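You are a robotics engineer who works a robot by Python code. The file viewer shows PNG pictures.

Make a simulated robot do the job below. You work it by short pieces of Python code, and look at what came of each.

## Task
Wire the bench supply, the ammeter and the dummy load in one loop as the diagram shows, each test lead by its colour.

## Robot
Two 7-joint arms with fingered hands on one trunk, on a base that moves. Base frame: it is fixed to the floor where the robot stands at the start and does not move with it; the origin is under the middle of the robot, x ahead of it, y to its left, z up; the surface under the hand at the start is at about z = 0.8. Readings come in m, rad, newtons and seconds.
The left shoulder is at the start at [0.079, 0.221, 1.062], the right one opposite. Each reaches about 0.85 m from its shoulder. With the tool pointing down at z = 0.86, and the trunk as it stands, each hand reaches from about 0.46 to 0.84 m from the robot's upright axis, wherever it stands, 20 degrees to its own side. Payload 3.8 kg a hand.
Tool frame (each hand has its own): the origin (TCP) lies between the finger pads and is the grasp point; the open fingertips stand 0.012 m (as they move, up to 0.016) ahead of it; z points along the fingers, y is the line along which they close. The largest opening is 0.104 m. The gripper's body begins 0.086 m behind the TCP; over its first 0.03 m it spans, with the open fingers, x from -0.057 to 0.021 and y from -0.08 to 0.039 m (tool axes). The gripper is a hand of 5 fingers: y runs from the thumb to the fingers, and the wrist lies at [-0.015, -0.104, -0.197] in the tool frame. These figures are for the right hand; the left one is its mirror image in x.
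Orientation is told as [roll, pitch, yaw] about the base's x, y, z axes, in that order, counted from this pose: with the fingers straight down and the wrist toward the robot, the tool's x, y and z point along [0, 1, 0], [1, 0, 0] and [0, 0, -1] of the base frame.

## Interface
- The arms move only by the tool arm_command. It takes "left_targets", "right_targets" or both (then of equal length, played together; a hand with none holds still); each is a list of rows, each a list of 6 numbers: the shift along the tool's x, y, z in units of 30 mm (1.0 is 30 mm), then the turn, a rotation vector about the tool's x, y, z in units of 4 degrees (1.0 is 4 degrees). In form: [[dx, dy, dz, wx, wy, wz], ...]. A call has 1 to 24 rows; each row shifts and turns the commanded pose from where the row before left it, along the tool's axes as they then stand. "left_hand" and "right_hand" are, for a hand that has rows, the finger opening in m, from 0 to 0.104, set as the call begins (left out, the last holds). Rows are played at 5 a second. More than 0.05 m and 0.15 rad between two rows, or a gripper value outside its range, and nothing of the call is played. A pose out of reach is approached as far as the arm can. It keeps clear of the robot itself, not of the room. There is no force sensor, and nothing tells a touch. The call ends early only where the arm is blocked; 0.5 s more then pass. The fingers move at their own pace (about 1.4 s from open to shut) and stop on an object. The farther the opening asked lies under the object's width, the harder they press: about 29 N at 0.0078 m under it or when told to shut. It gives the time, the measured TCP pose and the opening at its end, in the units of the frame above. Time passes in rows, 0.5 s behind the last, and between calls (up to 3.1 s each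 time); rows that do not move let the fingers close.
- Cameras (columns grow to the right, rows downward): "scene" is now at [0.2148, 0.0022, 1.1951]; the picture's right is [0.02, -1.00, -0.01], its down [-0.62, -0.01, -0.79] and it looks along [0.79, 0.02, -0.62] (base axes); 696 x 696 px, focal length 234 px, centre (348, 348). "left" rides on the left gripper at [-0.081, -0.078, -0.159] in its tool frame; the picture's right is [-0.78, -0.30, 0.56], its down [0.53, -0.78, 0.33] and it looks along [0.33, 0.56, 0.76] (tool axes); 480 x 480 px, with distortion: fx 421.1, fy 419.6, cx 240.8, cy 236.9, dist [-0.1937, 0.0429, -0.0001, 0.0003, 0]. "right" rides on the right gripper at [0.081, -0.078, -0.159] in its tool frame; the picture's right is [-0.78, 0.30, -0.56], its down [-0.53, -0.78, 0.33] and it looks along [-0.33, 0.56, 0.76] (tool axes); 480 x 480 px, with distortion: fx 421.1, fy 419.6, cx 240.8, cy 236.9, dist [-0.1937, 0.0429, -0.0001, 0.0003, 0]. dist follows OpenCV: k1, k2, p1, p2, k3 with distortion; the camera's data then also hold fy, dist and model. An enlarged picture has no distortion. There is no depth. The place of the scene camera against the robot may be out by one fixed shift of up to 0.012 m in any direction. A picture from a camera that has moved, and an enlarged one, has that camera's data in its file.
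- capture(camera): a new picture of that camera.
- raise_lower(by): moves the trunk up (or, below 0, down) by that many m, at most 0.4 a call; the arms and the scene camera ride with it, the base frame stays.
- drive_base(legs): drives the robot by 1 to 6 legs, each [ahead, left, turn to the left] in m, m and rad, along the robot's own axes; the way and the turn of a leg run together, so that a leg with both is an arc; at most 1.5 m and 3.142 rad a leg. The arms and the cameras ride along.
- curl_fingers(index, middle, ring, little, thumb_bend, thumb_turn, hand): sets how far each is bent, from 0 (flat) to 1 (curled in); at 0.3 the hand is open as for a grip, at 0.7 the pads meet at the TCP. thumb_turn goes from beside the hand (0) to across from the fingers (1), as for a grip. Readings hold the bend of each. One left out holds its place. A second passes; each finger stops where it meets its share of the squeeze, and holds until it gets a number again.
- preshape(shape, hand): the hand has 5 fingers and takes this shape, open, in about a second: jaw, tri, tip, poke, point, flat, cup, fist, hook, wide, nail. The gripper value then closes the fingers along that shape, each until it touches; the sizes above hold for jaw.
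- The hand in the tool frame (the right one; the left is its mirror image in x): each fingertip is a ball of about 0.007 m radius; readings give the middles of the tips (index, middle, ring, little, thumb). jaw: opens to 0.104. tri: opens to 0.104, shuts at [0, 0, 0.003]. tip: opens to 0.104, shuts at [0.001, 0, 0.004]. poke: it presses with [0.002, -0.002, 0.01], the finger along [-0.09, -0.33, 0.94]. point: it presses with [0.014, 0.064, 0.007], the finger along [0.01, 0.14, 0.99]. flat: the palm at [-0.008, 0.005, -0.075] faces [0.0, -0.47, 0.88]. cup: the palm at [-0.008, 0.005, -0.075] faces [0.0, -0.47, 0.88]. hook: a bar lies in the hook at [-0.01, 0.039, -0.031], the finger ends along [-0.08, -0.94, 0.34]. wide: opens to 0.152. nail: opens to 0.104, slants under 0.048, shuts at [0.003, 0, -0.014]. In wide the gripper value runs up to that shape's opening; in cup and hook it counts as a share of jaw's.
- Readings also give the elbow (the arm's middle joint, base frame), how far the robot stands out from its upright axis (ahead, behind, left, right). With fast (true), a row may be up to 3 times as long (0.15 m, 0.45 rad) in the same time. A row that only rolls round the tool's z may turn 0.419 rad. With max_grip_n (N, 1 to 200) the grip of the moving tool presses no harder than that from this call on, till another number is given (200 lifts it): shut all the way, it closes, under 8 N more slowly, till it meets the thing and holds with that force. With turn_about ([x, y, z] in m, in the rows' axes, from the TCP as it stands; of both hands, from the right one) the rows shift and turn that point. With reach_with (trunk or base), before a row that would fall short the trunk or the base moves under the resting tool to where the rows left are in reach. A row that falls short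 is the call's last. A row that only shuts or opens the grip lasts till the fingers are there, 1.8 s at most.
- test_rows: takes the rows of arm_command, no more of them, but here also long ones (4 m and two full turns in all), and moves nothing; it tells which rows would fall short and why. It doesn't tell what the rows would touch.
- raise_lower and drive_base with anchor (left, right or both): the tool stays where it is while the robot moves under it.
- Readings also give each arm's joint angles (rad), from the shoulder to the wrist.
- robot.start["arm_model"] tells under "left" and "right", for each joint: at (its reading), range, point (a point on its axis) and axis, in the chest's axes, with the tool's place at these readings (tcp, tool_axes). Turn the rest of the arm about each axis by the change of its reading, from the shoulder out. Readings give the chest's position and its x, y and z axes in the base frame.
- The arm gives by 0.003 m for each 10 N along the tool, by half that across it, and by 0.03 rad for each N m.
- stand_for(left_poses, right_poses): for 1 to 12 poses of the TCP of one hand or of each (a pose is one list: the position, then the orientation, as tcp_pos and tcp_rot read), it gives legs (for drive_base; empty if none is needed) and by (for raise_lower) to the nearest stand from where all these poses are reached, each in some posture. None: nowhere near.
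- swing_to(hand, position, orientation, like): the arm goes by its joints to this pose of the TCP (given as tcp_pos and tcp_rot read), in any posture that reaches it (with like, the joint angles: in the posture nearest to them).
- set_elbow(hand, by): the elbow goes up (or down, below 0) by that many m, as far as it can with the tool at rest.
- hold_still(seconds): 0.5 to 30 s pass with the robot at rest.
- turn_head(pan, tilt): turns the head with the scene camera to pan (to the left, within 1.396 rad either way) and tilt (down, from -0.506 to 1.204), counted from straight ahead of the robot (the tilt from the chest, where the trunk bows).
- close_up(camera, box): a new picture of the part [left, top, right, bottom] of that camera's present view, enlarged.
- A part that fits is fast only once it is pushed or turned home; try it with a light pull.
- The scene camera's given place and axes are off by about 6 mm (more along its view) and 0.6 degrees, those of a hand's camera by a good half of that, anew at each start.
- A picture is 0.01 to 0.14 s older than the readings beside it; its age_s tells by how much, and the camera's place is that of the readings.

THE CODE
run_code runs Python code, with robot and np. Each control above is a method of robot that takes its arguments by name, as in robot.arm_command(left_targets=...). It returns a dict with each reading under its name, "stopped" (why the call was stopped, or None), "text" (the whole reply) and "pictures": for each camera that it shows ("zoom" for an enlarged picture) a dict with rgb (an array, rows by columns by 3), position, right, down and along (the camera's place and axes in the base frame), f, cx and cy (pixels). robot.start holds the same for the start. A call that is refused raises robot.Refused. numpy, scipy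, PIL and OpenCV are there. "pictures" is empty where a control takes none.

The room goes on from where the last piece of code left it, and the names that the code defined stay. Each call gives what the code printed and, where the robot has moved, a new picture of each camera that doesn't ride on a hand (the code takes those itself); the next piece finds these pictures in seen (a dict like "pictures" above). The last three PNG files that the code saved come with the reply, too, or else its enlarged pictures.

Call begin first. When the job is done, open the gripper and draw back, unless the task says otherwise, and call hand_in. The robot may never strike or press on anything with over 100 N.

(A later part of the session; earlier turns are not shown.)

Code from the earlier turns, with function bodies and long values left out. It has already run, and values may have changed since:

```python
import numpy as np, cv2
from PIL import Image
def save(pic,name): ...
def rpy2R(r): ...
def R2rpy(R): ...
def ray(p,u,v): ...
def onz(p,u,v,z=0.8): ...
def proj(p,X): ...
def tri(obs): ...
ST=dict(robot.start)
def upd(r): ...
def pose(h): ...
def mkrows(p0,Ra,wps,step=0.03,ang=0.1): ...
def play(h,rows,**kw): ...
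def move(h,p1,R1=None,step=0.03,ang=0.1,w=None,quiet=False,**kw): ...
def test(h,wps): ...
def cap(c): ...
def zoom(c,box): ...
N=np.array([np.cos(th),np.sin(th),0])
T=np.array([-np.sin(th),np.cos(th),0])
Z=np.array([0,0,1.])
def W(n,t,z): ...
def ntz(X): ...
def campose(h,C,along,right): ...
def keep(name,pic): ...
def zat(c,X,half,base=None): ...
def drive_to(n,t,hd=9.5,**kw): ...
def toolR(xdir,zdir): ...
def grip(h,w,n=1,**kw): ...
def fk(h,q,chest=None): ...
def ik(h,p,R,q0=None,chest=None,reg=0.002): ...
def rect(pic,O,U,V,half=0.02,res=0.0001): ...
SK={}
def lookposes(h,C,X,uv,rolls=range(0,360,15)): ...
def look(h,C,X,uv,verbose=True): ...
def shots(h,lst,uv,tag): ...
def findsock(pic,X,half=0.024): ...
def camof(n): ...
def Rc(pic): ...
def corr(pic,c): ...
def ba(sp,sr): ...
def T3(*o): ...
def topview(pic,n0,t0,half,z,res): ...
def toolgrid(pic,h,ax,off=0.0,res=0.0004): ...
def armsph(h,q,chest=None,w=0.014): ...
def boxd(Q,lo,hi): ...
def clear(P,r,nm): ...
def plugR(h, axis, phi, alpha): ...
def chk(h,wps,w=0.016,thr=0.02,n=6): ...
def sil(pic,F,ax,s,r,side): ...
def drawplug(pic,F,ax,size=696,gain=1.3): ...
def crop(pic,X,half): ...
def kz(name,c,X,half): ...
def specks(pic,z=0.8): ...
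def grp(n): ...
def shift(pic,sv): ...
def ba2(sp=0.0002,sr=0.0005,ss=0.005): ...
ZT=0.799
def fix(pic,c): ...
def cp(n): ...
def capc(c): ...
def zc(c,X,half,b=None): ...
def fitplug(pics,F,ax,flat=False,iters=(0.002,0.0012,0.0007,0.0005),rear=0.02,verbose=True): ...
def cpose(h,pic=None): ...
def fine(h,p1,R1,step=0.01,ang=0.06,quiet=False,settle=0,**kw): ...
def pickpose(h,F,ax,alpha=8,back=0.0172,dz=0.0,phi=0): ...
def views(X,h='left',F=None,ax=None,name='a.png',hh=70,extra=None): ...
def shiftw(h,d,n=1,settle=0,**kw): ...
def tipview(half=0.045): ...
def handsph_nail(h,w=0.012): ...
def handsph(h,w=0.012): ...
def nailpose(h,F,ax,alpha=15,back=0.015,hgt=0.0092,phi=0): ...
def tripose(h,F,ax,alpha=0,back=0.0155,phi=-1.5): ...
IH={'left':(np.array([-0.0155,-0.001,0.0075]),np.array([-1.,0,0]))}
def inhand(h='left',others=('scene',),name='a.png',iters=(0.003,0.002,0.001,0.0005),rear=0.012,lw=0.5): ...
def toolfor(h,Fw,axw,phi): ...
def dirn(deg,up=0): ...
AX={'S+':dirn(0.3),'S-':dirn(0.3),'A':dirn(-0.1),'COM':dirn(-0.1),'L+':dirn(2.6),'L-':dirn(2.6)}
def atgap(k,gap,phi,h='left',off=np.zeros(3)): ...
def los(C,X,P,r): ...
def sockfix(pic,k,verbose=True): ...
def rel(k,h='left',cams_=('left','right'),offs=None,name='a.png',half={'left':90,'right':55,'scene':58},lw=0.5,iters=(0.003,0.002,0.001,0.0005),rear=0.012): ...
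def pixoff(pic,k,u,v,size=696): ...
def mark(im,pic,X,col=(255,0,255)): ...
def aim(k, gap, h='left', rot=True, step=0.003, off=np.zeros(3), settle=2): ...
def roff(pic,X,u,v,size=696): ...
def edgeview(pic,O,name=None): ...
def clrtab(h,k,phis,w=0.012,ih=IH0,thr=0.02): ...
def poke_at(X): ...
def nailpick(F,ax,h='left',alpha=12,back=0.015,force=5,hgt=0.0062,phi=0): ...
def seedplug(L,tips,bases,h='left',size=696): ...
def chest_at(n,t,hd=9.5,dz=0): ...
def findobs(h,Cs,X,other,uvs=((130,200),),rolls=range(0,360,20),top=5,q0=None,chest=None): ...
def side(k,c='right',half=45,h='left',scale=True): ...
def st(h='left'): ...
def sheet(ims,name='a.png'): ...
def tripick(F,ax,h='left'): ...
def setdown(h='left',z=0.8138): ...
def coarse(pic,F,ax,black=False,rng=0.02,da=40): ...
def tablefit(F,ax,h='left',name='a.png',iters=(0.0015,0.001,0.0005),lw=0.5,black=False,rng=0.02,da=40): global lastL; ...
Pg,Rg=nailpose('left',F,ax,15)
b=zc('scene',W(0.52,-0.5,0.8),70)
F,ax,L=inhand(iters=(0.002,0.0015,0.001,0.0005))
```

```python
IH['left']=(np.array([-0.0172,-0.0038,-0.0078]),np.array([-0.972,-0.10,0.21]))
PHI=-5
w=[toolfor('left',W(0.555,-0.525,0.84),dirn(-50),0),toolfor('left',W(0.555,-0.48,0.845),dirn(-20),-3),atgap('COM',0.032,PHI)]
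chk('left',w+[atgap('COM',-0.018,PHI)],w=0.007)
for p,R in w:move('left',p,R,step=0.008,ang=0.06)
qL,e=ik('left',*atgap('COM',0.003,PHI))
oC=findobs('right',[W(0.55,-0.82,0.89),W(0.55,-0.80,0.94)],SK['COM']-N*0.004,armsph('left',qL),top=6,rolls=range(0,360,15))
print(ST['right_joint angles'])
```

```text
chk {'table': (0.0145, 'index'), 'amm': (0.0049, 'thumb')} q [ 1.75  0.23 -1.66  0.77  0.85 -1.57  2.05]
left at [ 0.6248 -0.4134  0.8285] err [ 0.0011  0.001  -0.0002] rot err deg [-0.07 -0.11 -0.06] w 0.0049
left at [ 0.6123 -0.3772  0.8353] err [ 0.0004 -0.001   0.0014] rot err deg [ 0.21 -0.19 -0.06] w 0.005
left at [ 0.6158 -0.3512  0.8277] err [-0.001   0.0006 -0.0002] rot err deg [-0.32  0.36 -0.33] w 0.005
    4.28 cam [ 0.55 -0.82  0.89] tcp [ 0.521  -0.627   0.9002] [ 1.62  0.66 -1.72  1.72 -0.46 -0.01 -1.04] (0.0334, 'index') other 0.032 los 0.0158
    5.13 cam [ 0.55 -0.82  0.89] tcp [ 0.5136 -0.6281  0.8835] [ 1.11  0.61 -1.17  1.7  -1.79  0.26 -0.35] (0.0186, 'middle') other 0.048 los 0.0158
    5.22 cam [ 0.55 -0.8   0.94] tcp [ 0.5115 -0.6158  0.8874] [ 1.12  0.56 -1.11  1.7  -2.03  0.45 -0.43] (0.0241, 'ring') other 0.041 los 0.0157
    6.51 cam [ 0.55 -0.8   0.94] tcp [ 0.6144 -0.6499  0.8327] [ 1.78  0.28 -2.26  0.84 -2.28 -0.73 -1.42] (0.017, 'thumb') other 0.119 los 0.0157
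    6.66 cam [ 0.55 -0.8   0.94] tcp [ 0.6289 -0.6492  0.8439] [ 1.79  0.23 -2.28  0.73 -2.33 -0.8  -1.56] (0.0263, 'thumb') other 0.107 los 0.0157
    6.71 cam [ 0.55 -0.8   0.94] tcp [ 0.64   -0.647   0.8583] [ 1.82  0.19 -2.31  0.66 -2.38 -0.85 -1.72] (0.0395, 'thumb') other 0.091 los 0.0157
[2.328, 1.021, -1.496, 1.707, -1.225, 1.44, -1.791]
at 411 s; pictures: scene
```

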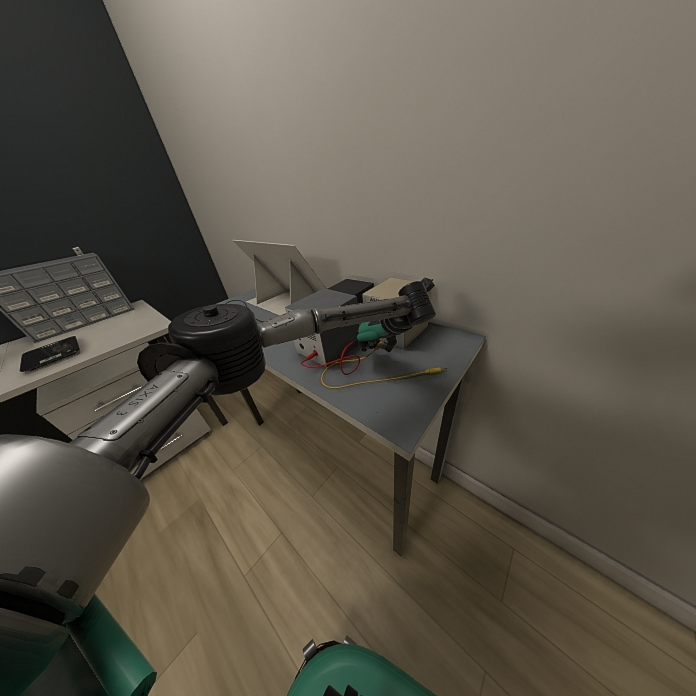

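```python
oC=findobs('right',[W(0.54,-0.89,0.92)],SK['COM']-N*0.004,armsph('left',qL),top=4,rolls=range(0,360,15),q0=np.array([1.2,0.7,-1.15,1.7,-2.0,0.5,-0.45]))
_,p,R,qr,*_=oC[0]
pa=p+Z*0.06-T*0.08
r=upd(robot.swing_to(hand='right',position=list(map(float,pa)),orientation=list(map(float,R2rpy(R))),like=list(map(float,ik('right',pa,R,qr)[0]))));print(ST['right_joint angles'])
chk('right',[(p,R)]);move('right',p,R);upd(robot.hold_still(seconds=0.5))
offs=rel('COM',half={'left':110,'right':45},iters=(0.004,0.003,0.002,0.001,0.0005))
```

```text
1.12 cam [ 0.54 -0.89  0.92] tcp [ 0.5024 -0.6989  0.9041] [ 1.04  0.85 -1.06  1.92 -1.69  0.35 -0.41] (0.0622, 'middle') other 0.08 los 0.0159
    1.34 cam [ 0.54 -0.89  0.92] tcp [ 0.5096 -0.697   0.9208] [ 1.07  0.83 -1.02  1.93 -1.68  0.44 -0.12] (0.0751, 'index') other 0.069 los 0.0159
    1.53 cam [ 0.54 -0.89  0.92] tcp [ 0.5208 -0.6961  0.9352] [ 1.11  0.81 -0.99  1.91 -1.61  0.51  0.11] (0.0876, 'index') other 0.059 los 0.0159
    1.57 cam [ 0.54 -0.89  0.92] tcp [ 0.4998 -0.7018  0.8862] [ 0.98  0.84 -1.05  1.88 -1.62  0.3  -0.8 ] (0.0538, 'middle') other 0.093 los 0.0159
[0.969, 1.112, -0.845, 2.075, -1.328, 0.45, -0.607]
chk {} q [ 1.01  0.84 -1.02  1.92 -1.7   0.37 -0.41]
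right at [ 0.6116 -0.6051  0.9034] err [ 0.0007  0.0013 -0.0007] rot err deg [-0.    0.   -0.08] w 0.0204
left socket COM score 0.91 r 0.0102 rms 0.25 shift mm [ 0.82 -1.33 -0.68]
right socket COM score 0.86 r 0.0094 rms 0.15 shift mm [ 0.38 -0.62 -3.02]
tip-socket mm (in,left,up) [-31.86   1.22  -1.43] axis deg (left,up) [ 1.49 -0.55] in hand [-0.0182 -0.0043 -0.0064] [-0.9745 -0.0681  0.2138]
at 416 s; pictures: scene, a.png
```

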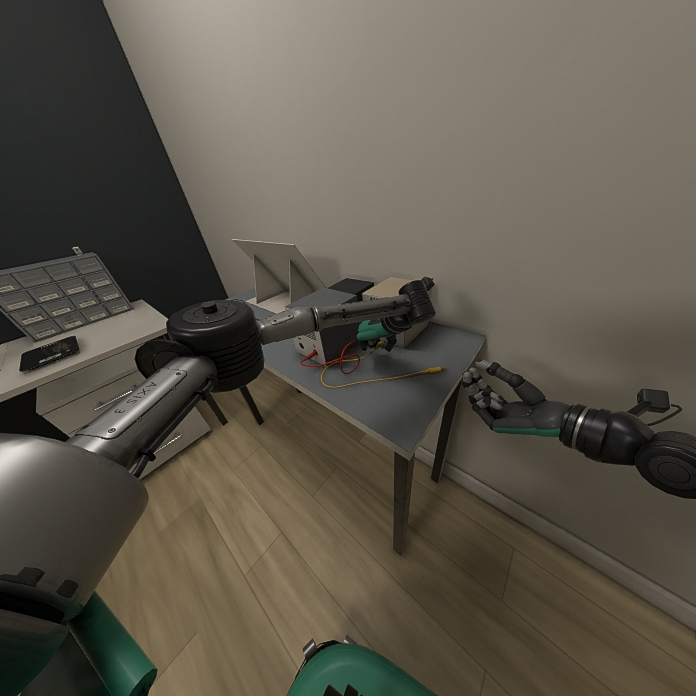

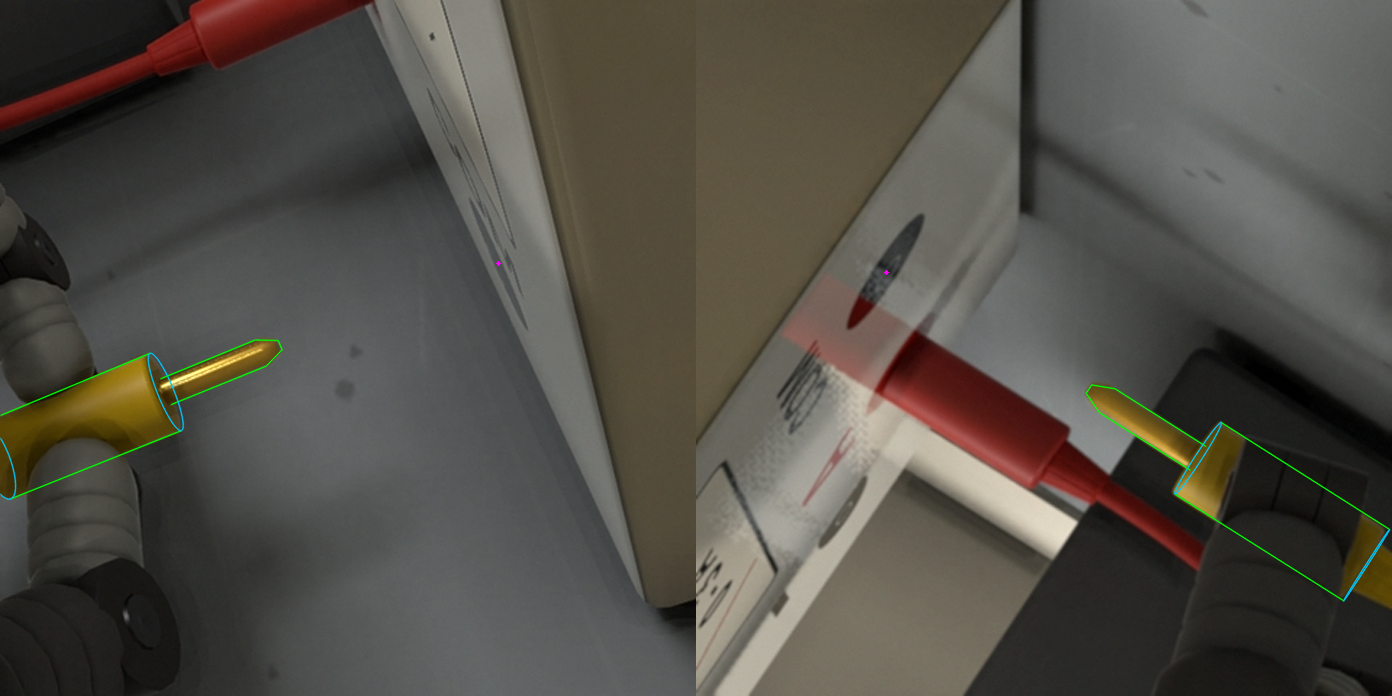

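```python
aim('COM',0.029)
offs=rel('COM',half={'left':110,'right':45},name='b.png',iters=(0.002,0.001,0.0005))
ims=[side('COM')]
aim('COM',0.003,rot=False);ims.append(side('COM'));st()
sheet(ims)
o=rel('COM',offs={'left':offs['left'],'right':offs['right']},half={'left':90,'right':45},name='c.png',iters=(0.0015,0.001,0.0005))
```

```text
left socket COM score 0.92 r 0.0101 rms 0.19 shift mm [ 0.7  -0.19 -0.06]
right socket COM score 0.85 r 0.0094 rms 0.16 shift mm [ 0.32 -0.61 -3.04]
tip-socket mm (in,left,up) [-28.73   2.65  -0.01] axis deg (left,up) [ 4.74 -1.22] in hand [-0.0181 -0.0024 -0.0076] [-0.97    0.0017  0.243 ]
0.0052 [-0.0042, 0.0082, -0.0142] [-0.0041, -0.0123, -0.0154] [ 0.58   -0.4506  0.8282]
tip-socket mm (in,left,up) [-1.69 -1.35 -1.74] axis deg (left,up) [-0.23 -2.15] in hand [-0.0175 -0.0032 -0.0061] [-0.9639 -0.0849  0.2524]
at 420 s; pictures: scene, b.png, a.png, c.png
```

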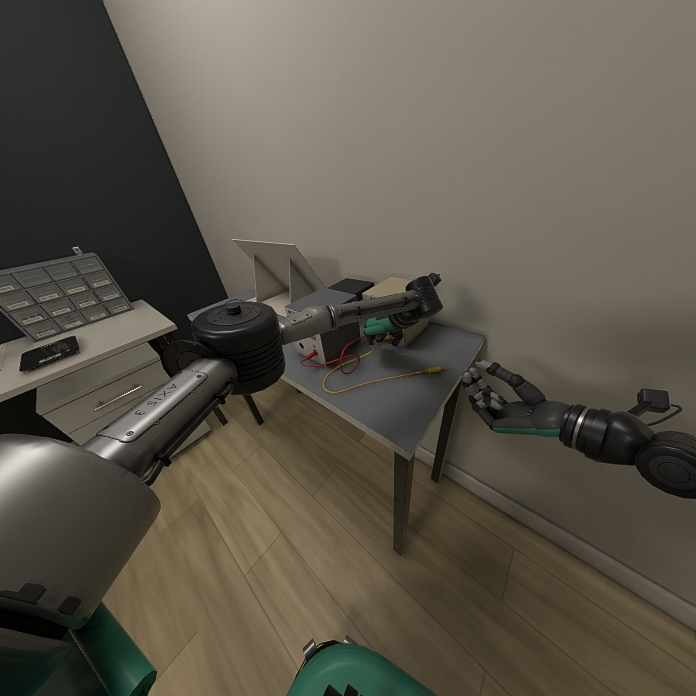

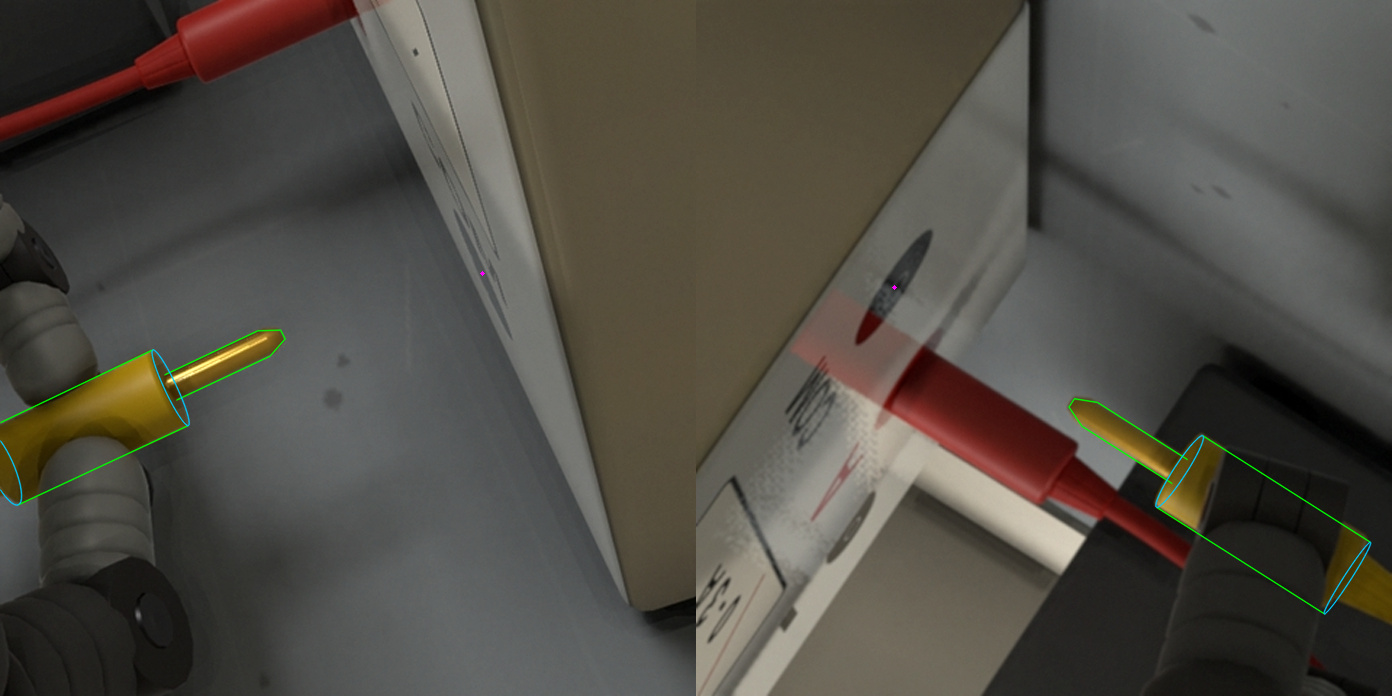

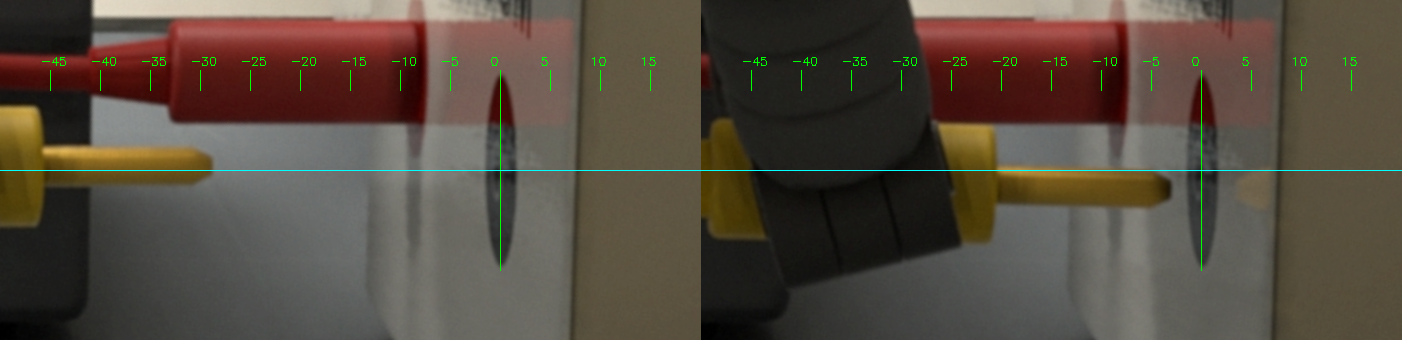

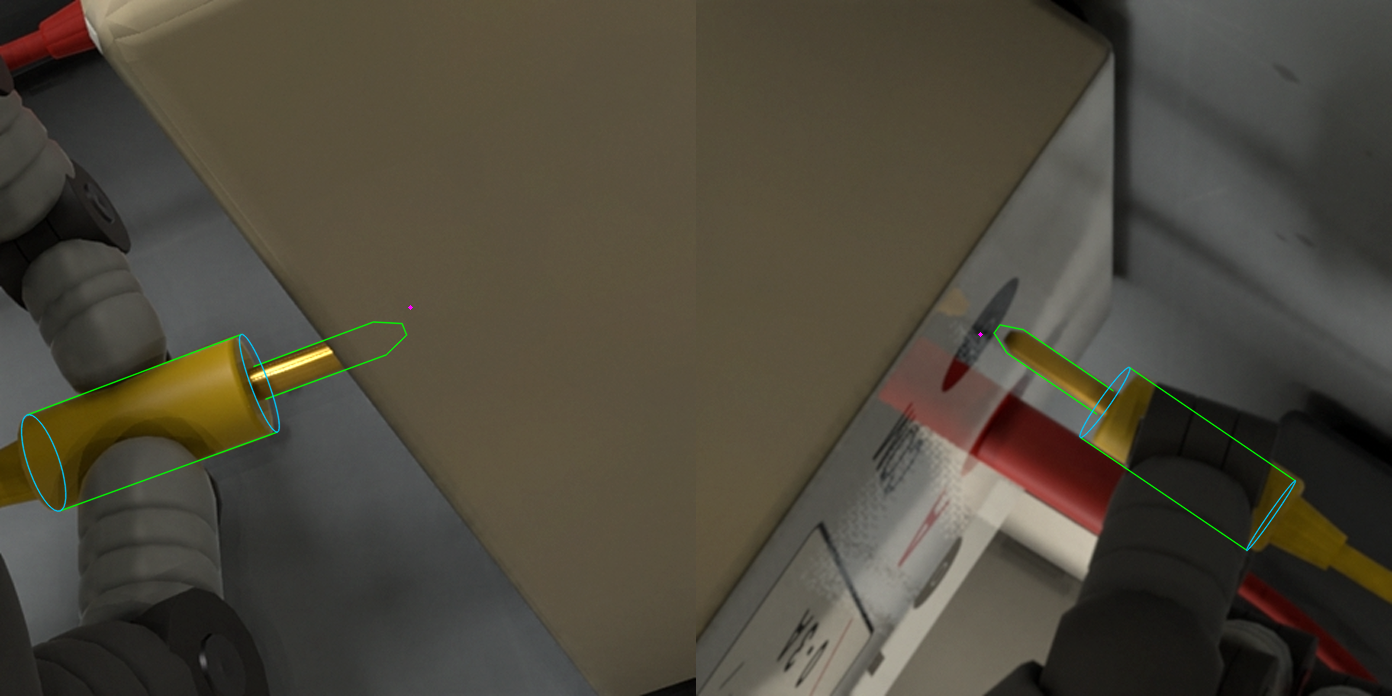

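```python
shiftw('left',T*0.0018+Z*0.0016,n=3,settle=3);ims=[side('COM')];st()
IH['left']=(IH['left'][0]+np.array([0.0008,0,0]),IH['left'][1])
o=rel('COM',offs={'left':offs['left'],'right':offs['right']},half={'left':90,'right':45},name='c.png',iters=(0.0015,0.001,0.0005))
print('tip in hand',IH['left'][0]+IH['left'][1]*0.018)
sheet(ims)
```

```text
0.0047 [-0.004, 0.0077, -0.0125] [-0.0031, -0.013, -0.0151] [ 0.5779 -0.4498  0.8301]
tip-socket mm (in,left,up) [-3.49 -0.97  0.65] axis deg (left,up) [-0.51 -1.97] in hand [-0.018  -0.0035 -0.0066] [-0.9645 -0.0894  0.2486]
tip in hand [-0.0353 -0.0051 -0.0021]
at 421 s; pictures: scene, c.png, a.png
```

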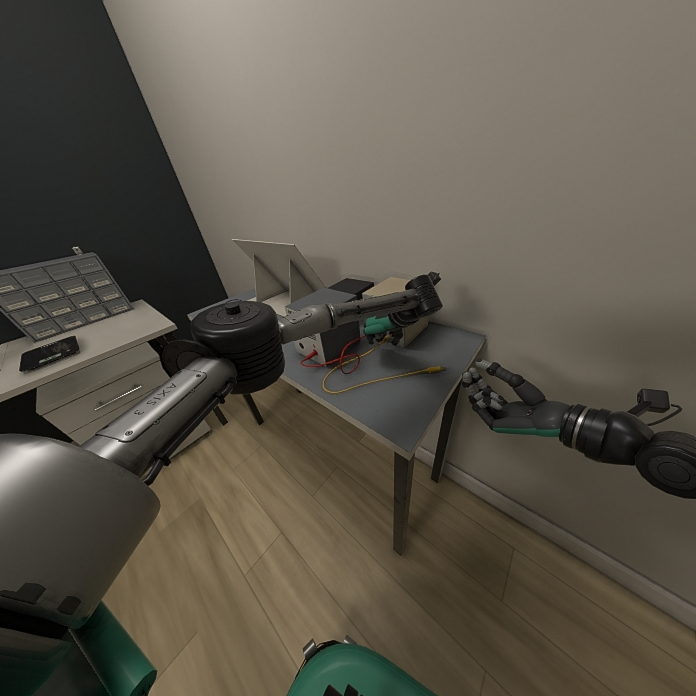

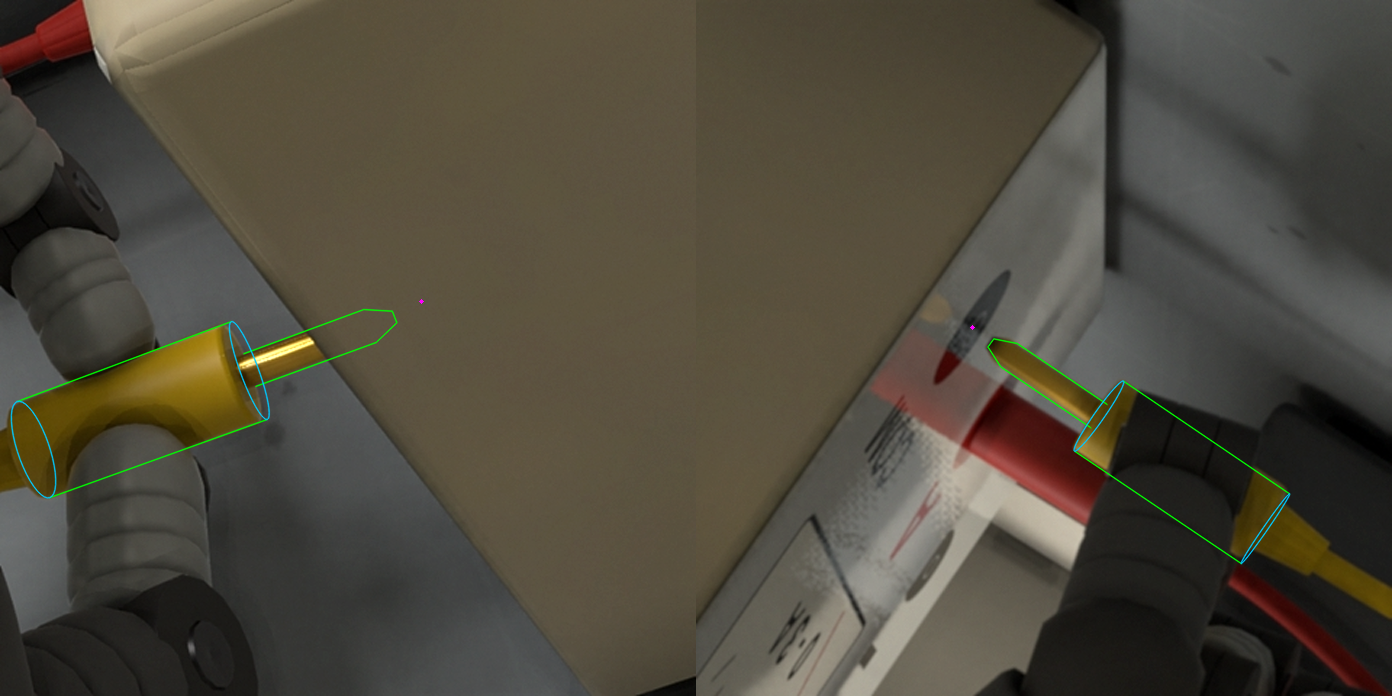

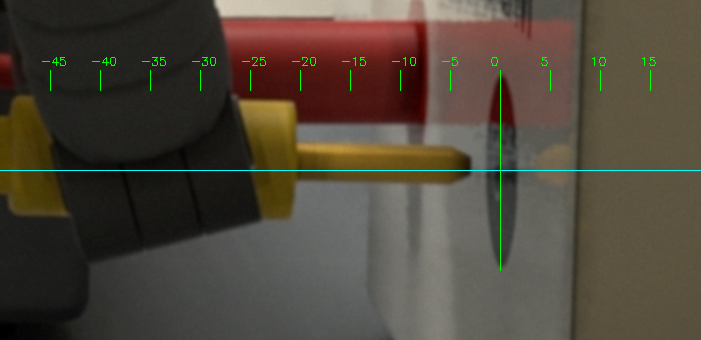

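```python
shiftw('left',T*0.0006-Z*0.0006+AX['COM']*0.002,n=2,settle=2);ims=[side('COM')]
for d in(0.003,0.004,0.004):
    shiftw('left',AX['COM']*d,n=3,settle=2);ims.append(side('COM'));st()
sheet(ims)
```

```text
0.0051 [-0.004, 0.0077, -0.0125] [-0.0031, -0.013, -0.0151] [ 0.5843 -0.4477  0.8291]
0.0052 [-0.0036, 0.0073, -0.0142] [-0.0031, -0.013, -0.0151] [ 0.5877 -0.4486  0.8295]
0.0047 [-0.0038, 0.0076, -0.0135] [-0.0033, -0.0118, -0.0153] [ 0.592  -0.4494  0.8299]
at 425 s; pictures: scene, a.png
```

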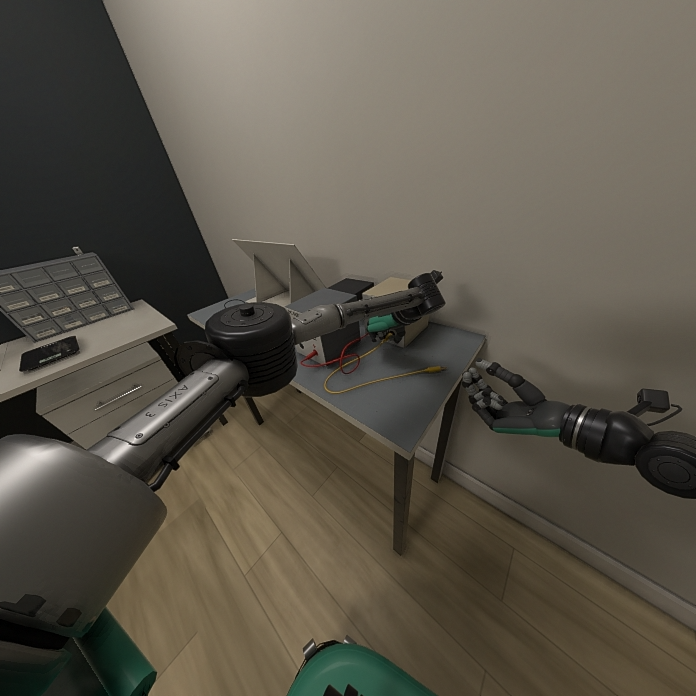

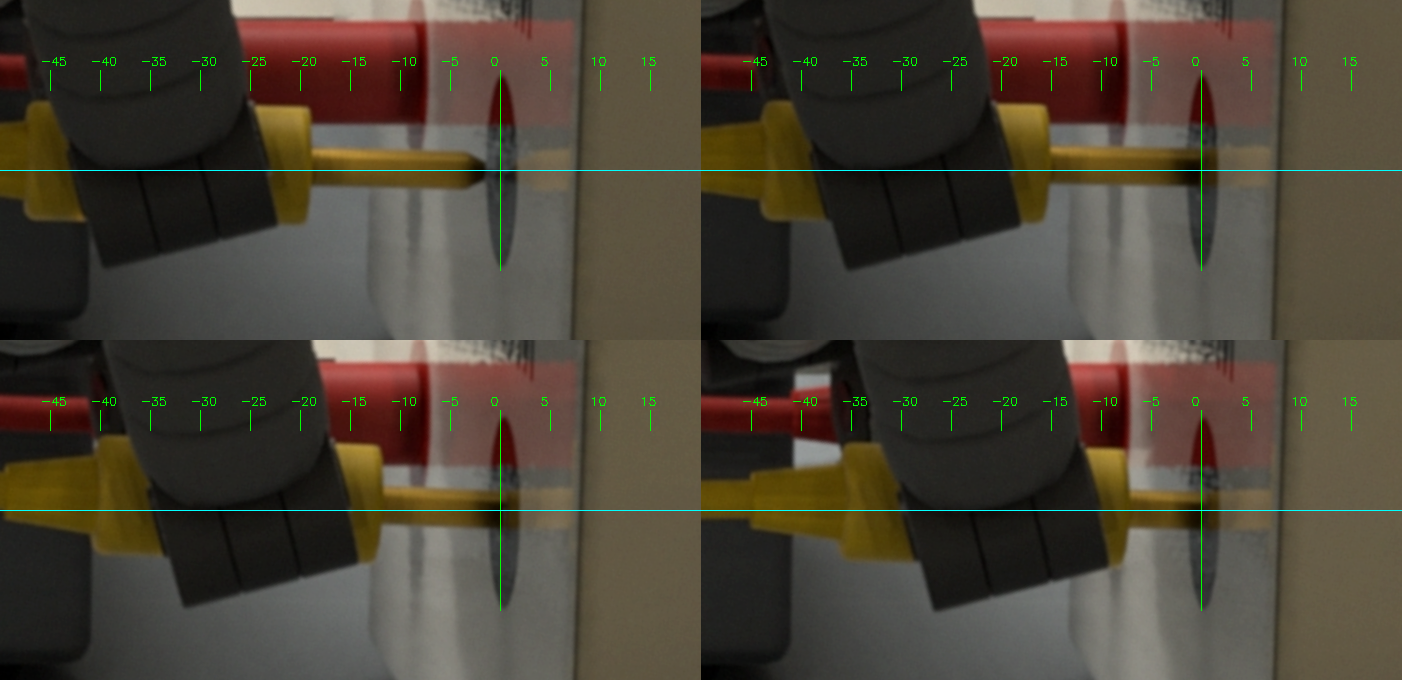

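```python
grip('left',0.0,n=3,max_grip_n=26);ims=[]
for d in(0.004,0.003,0.003,0.002):
    shiftw('left',AX['COM']*d,n=3,settle=3);ims.append(side('COM'));st()
sheet(ims)
```

```text
0.0035 [-0.0039, 0.0086, -0.0136] [-0.0033, -0.0123, -0.0157] [ 0.5947 -0.4499  0.83  ]
0.0036 [-0.0039, 0.0086, -0.0136] [-0.0025, -0.0116, -0.0148] [ 0.5977 -0.4498  0.8284]
0.0032 [-0.0039, 0.0086, -0.0136] [-0.0025, -0.0116, -0.0148] [ 0.6005 -0.4494  0.8295]
0.0032 [-0.0039, 0.0086, -0.0136] [-0.0025, -0.0116, -0.0148] [ 0.6012 -0.4479  0.8285]
at 432 s; pictures: scene, a.png
```

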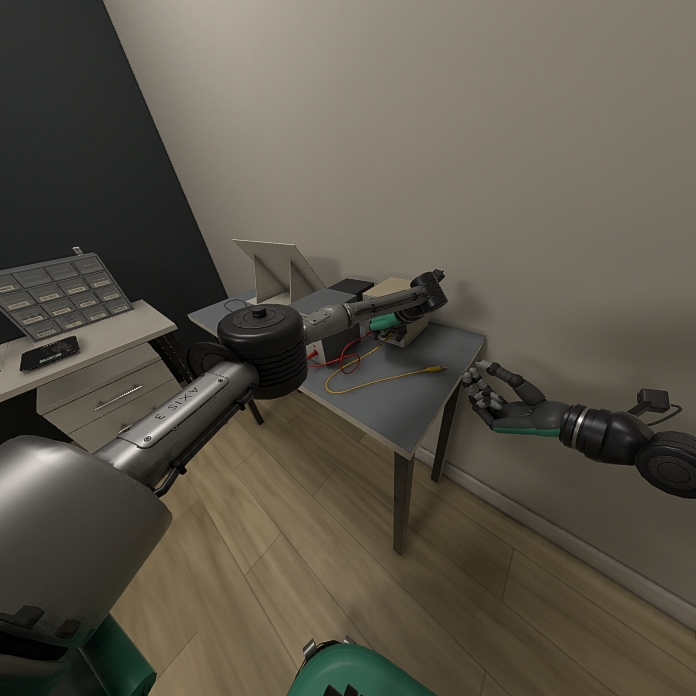

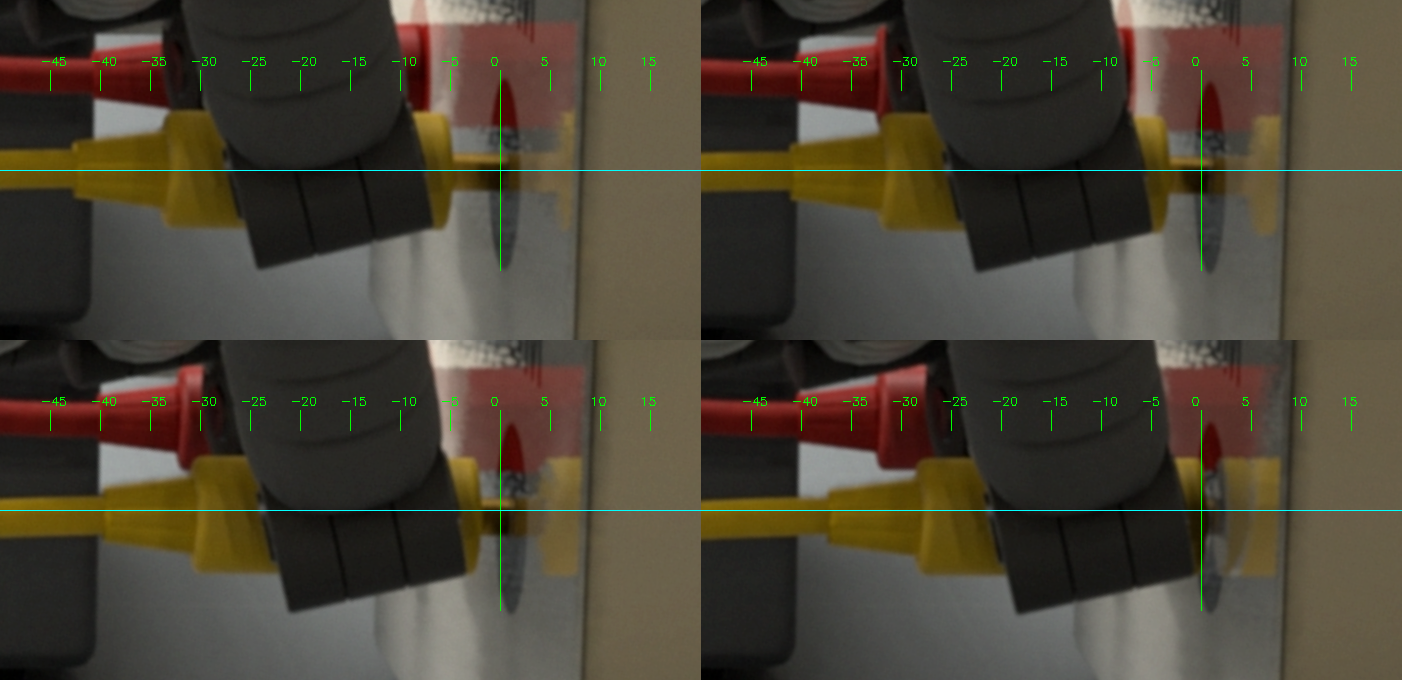

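```python
ims=[]
for d in(0.0015,0.0015):
    shiftw('left',AX['COM']*d,n=2,settle=3);ims.append(side('COM'));st()
shiftw('left',-AX['COM']*0.004,n=2,settle=1)
grip('left',0.022);grip('left',0.022,n=2);ims.append(side('COM'))
p,R=cpose('left')
shiftw('left',-R[:,2]*0.03,n=5);shiftw('left',Z*0.04-N*0.03-T*0.02,n=3,settle=1);ims.append(side('COM'));st()
sheet(ims)
```

```text
0.0032 [-0.0039, 0.0086, -0.0136] [-0.0025, -0.0116, -0.0148] [ 0.6029 -0.4487  0.8298]
0.0032 [-0.0039, 0.0086, -0.0136] [-0.0025, -0.0116, -0.0148] [ 0.603  -0.4485  0.8297]
0.0227 [-0.0025, 0.0189, -0.0144] [-0.0033, -0.0187, -0.0152] [ 0.5663 -0.4711  0.8994]
at 440 s; pictures: scene, a.png
```

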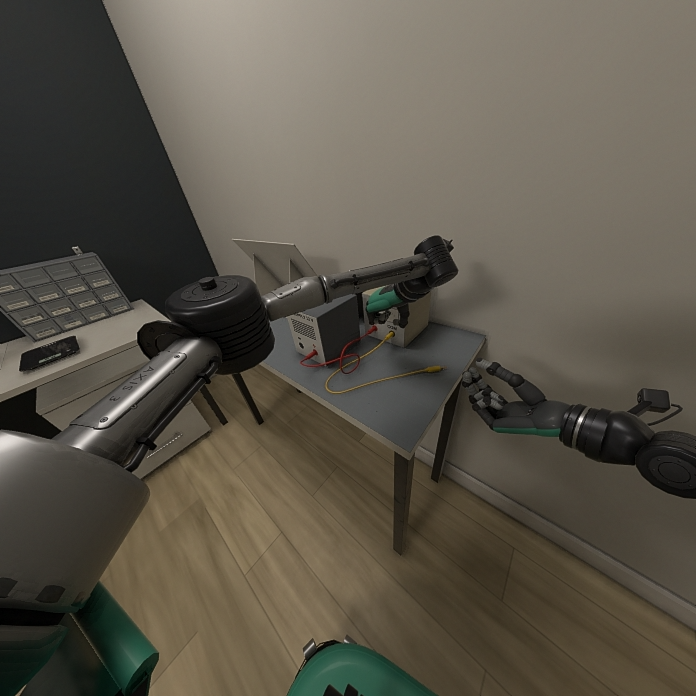

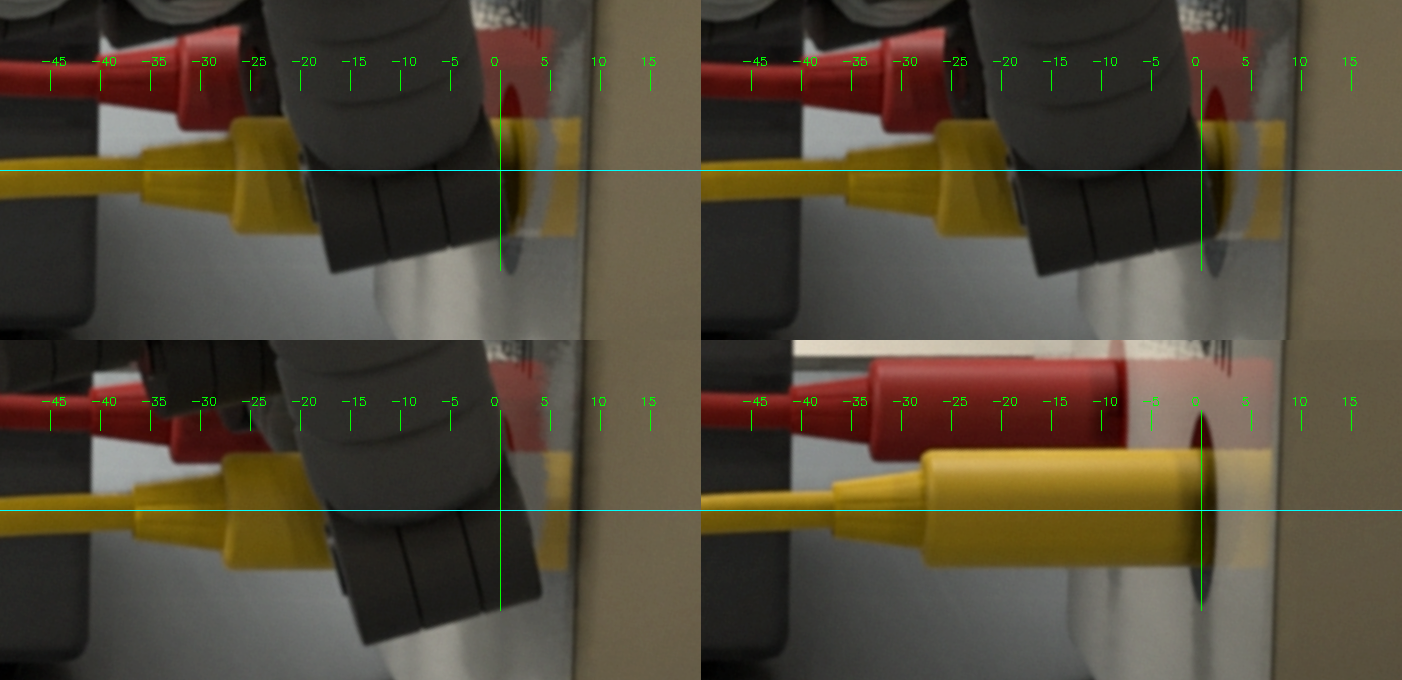

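```python
offs.pop('ref',None)
p,R=pose('right');move('right',p+Z*0.15-T*0.12-N*0.05,R)
b=zc('scene',W(0.55,-0.55,0.8),70);Image.fromarray(rect(b,W(0.52,-0.51,ZT+.004),-T,-N,0.16,0.0005)).save('b.png')
F,ax=coarse(b,W(0.585,-0.605,ZT+.006),dirn(-42),rng=0.03);print(ntz(F),np.degrees(np.arctan2(ax@T,ax@N)))
Pg,Rg=nailpose('left',F,ax,11)
chk('left',[(Pg+Z*0.09,Rg),(Pg+Z*0.03,Rg)],w=0.024,thr=0.03)
move('left',Pg+Z*0.09,Rg,w=0.024);fine('left',Pg+Z*0.03,Rg,step=0.015,settle=2)
F,ax=tablefit(F,ax)
```

```text
right at [ 0.5803 -0.7334  1.0529] err [-0.0014 -0.0025  0.0002] rot err deg [-0.06  0.01  0.  ] w 0.0204
[ 0.585  -0.6062  0.805 ] -48.0
chk {'amm': (0.0173, 'index'), 'table': (0.0292, 'index')} q [ 1.77  0.52 -1.64  1.46  0.89 -1.25  1.62]
left at [ 0.665  -0.4933  0.8837] err [ 0.0003 -0.0018 -0.0001] rot err deg [-0.02  0.16 -0.22] w 0.0243
left ntz [ 0.5742 -0.5953  0.8245] err mm [-0.2  -0.8   0.67] rot [-0.09  0.12 -0.1 ] w 0.0243
fit F [ 0.585  -0.6066  0.805 ] tip [ 0.5977 -0.6194  0.805 ] ax [ 0.7063 -0.7079 -0.    ] n 44 med res mm 0.026008325925770584 dr [ 0.0001 -0.0001]
at 446 s; pictures: scene, b.png, a.png
```

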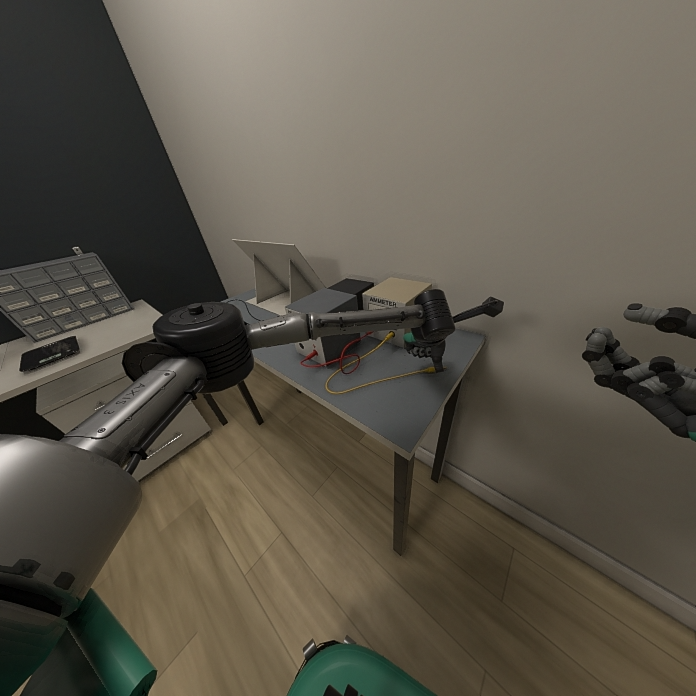

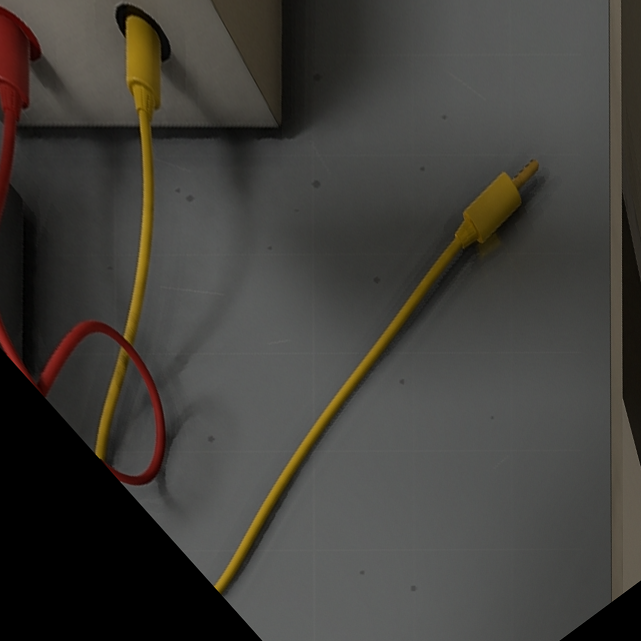

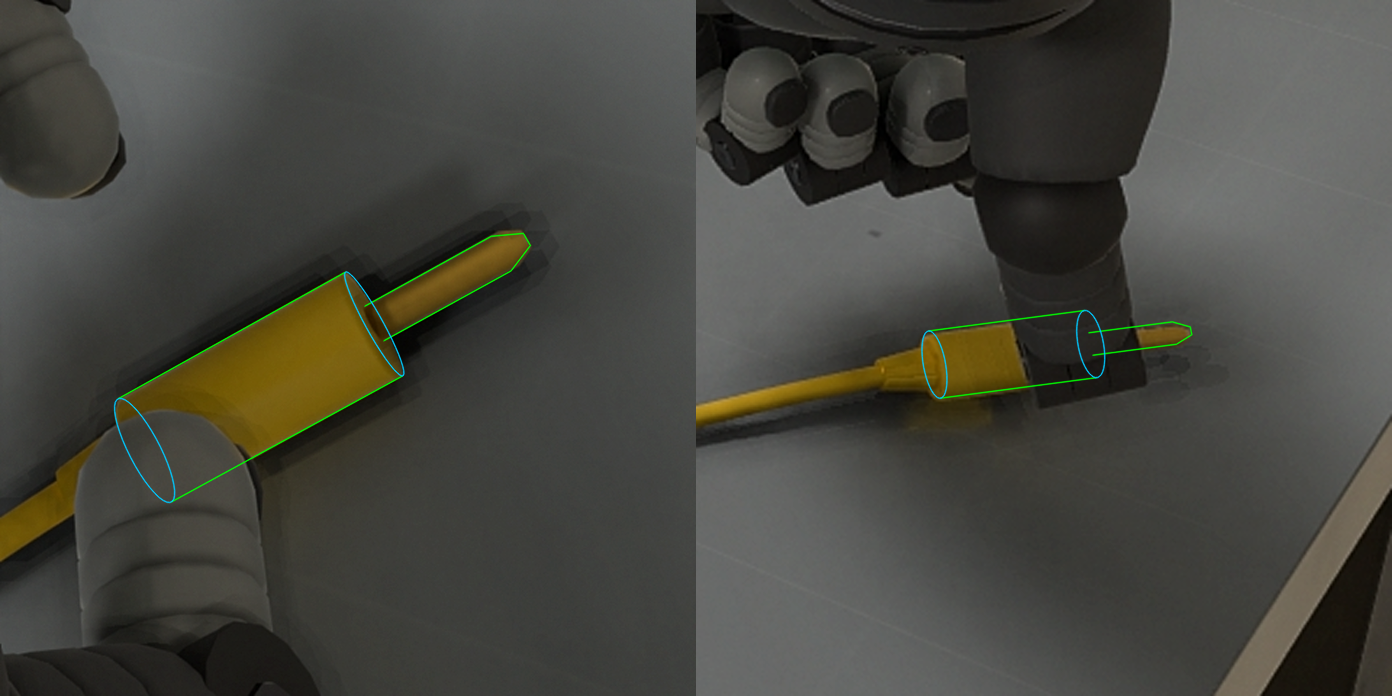

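```python
nailpick(F,ax,alpha=11,back=0.0158)
grip('left',0.0,n=4,max_grip_n=12);st()
IH['left']=(np.array([-0.0188,-0.0025,-0.0092]),np.array([-0.982,-0.02,0.19]))
F,ax,L=inhand(iters=(0.002,0.0015,0.001,0.0005))
w=[toolfor('left',W(0.585,-0.60,0.90),dirn(-40),0),toolfor('left',W(0.60,-0.57,1.0),dirn(-15,10),0)]
chk('left',w,w=0.007)
for p,R in w:move('left',p,R,step=0.012,ang=0.06)
st();save(zc('scene',W(0.48,-0.45,0.88),90),'b.png')
```

```text
down err mm [-0.1561  1.5214  1.5576]
0.0073 [-0.0037, 0.0084, -0.0143] [-0.0031, -0.0131, -0.0161] err [0.0838 1.4985 1.2348]
0.0071 [-0.0031, 0.0101, -0.0148] [-0.0028, -0.0122, -0.0147] [ 0.5746 -0.5934  0.8055]
0.0067 [-0.0035, 0.008, -0.014] [-0.0032, -0.0132, -0.0151] [ 0.5744 -0.5936  0.8053]
fit F [ 0.5867 -0.6056  0.8137] tip [ 0.599  -0.6188  0.8147] ax [ 0.6807 -0.7307  0.0522] n 88 med res mm 0.024741382936717394 dr [ 0.0001 -0.0001]
in hand F [-0.0185  0.0001 -0.005 ] ax [-0.9894 -0.0387  0.14  ] tip [-0.0363 -0.0006 -0.0024]
chk {} q [ 1.99  0.36 -1.5   1.26  0.97 -1.72  1.98]
left at [ 0.6596 -0.4882  0.8943] err [-0.0008 -0.0012  0.0018] rot err deg [ 0.09 -0.2  -0.01] w 0.0067
left at [ 0.6701 -0.4597  0.9891] err [ 0.0003  0.0027 -0.0004] rot err deg [-0.03 -0.23 -0.16] w 0.0067
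0.0067 [-0.0035, 0.008, -0.014] [-0.0032, -0.0132, -0.0151] [ 0.5841 -0.5649  0.9885]
at 456 s; pictures: scene, a.png, b.png
```

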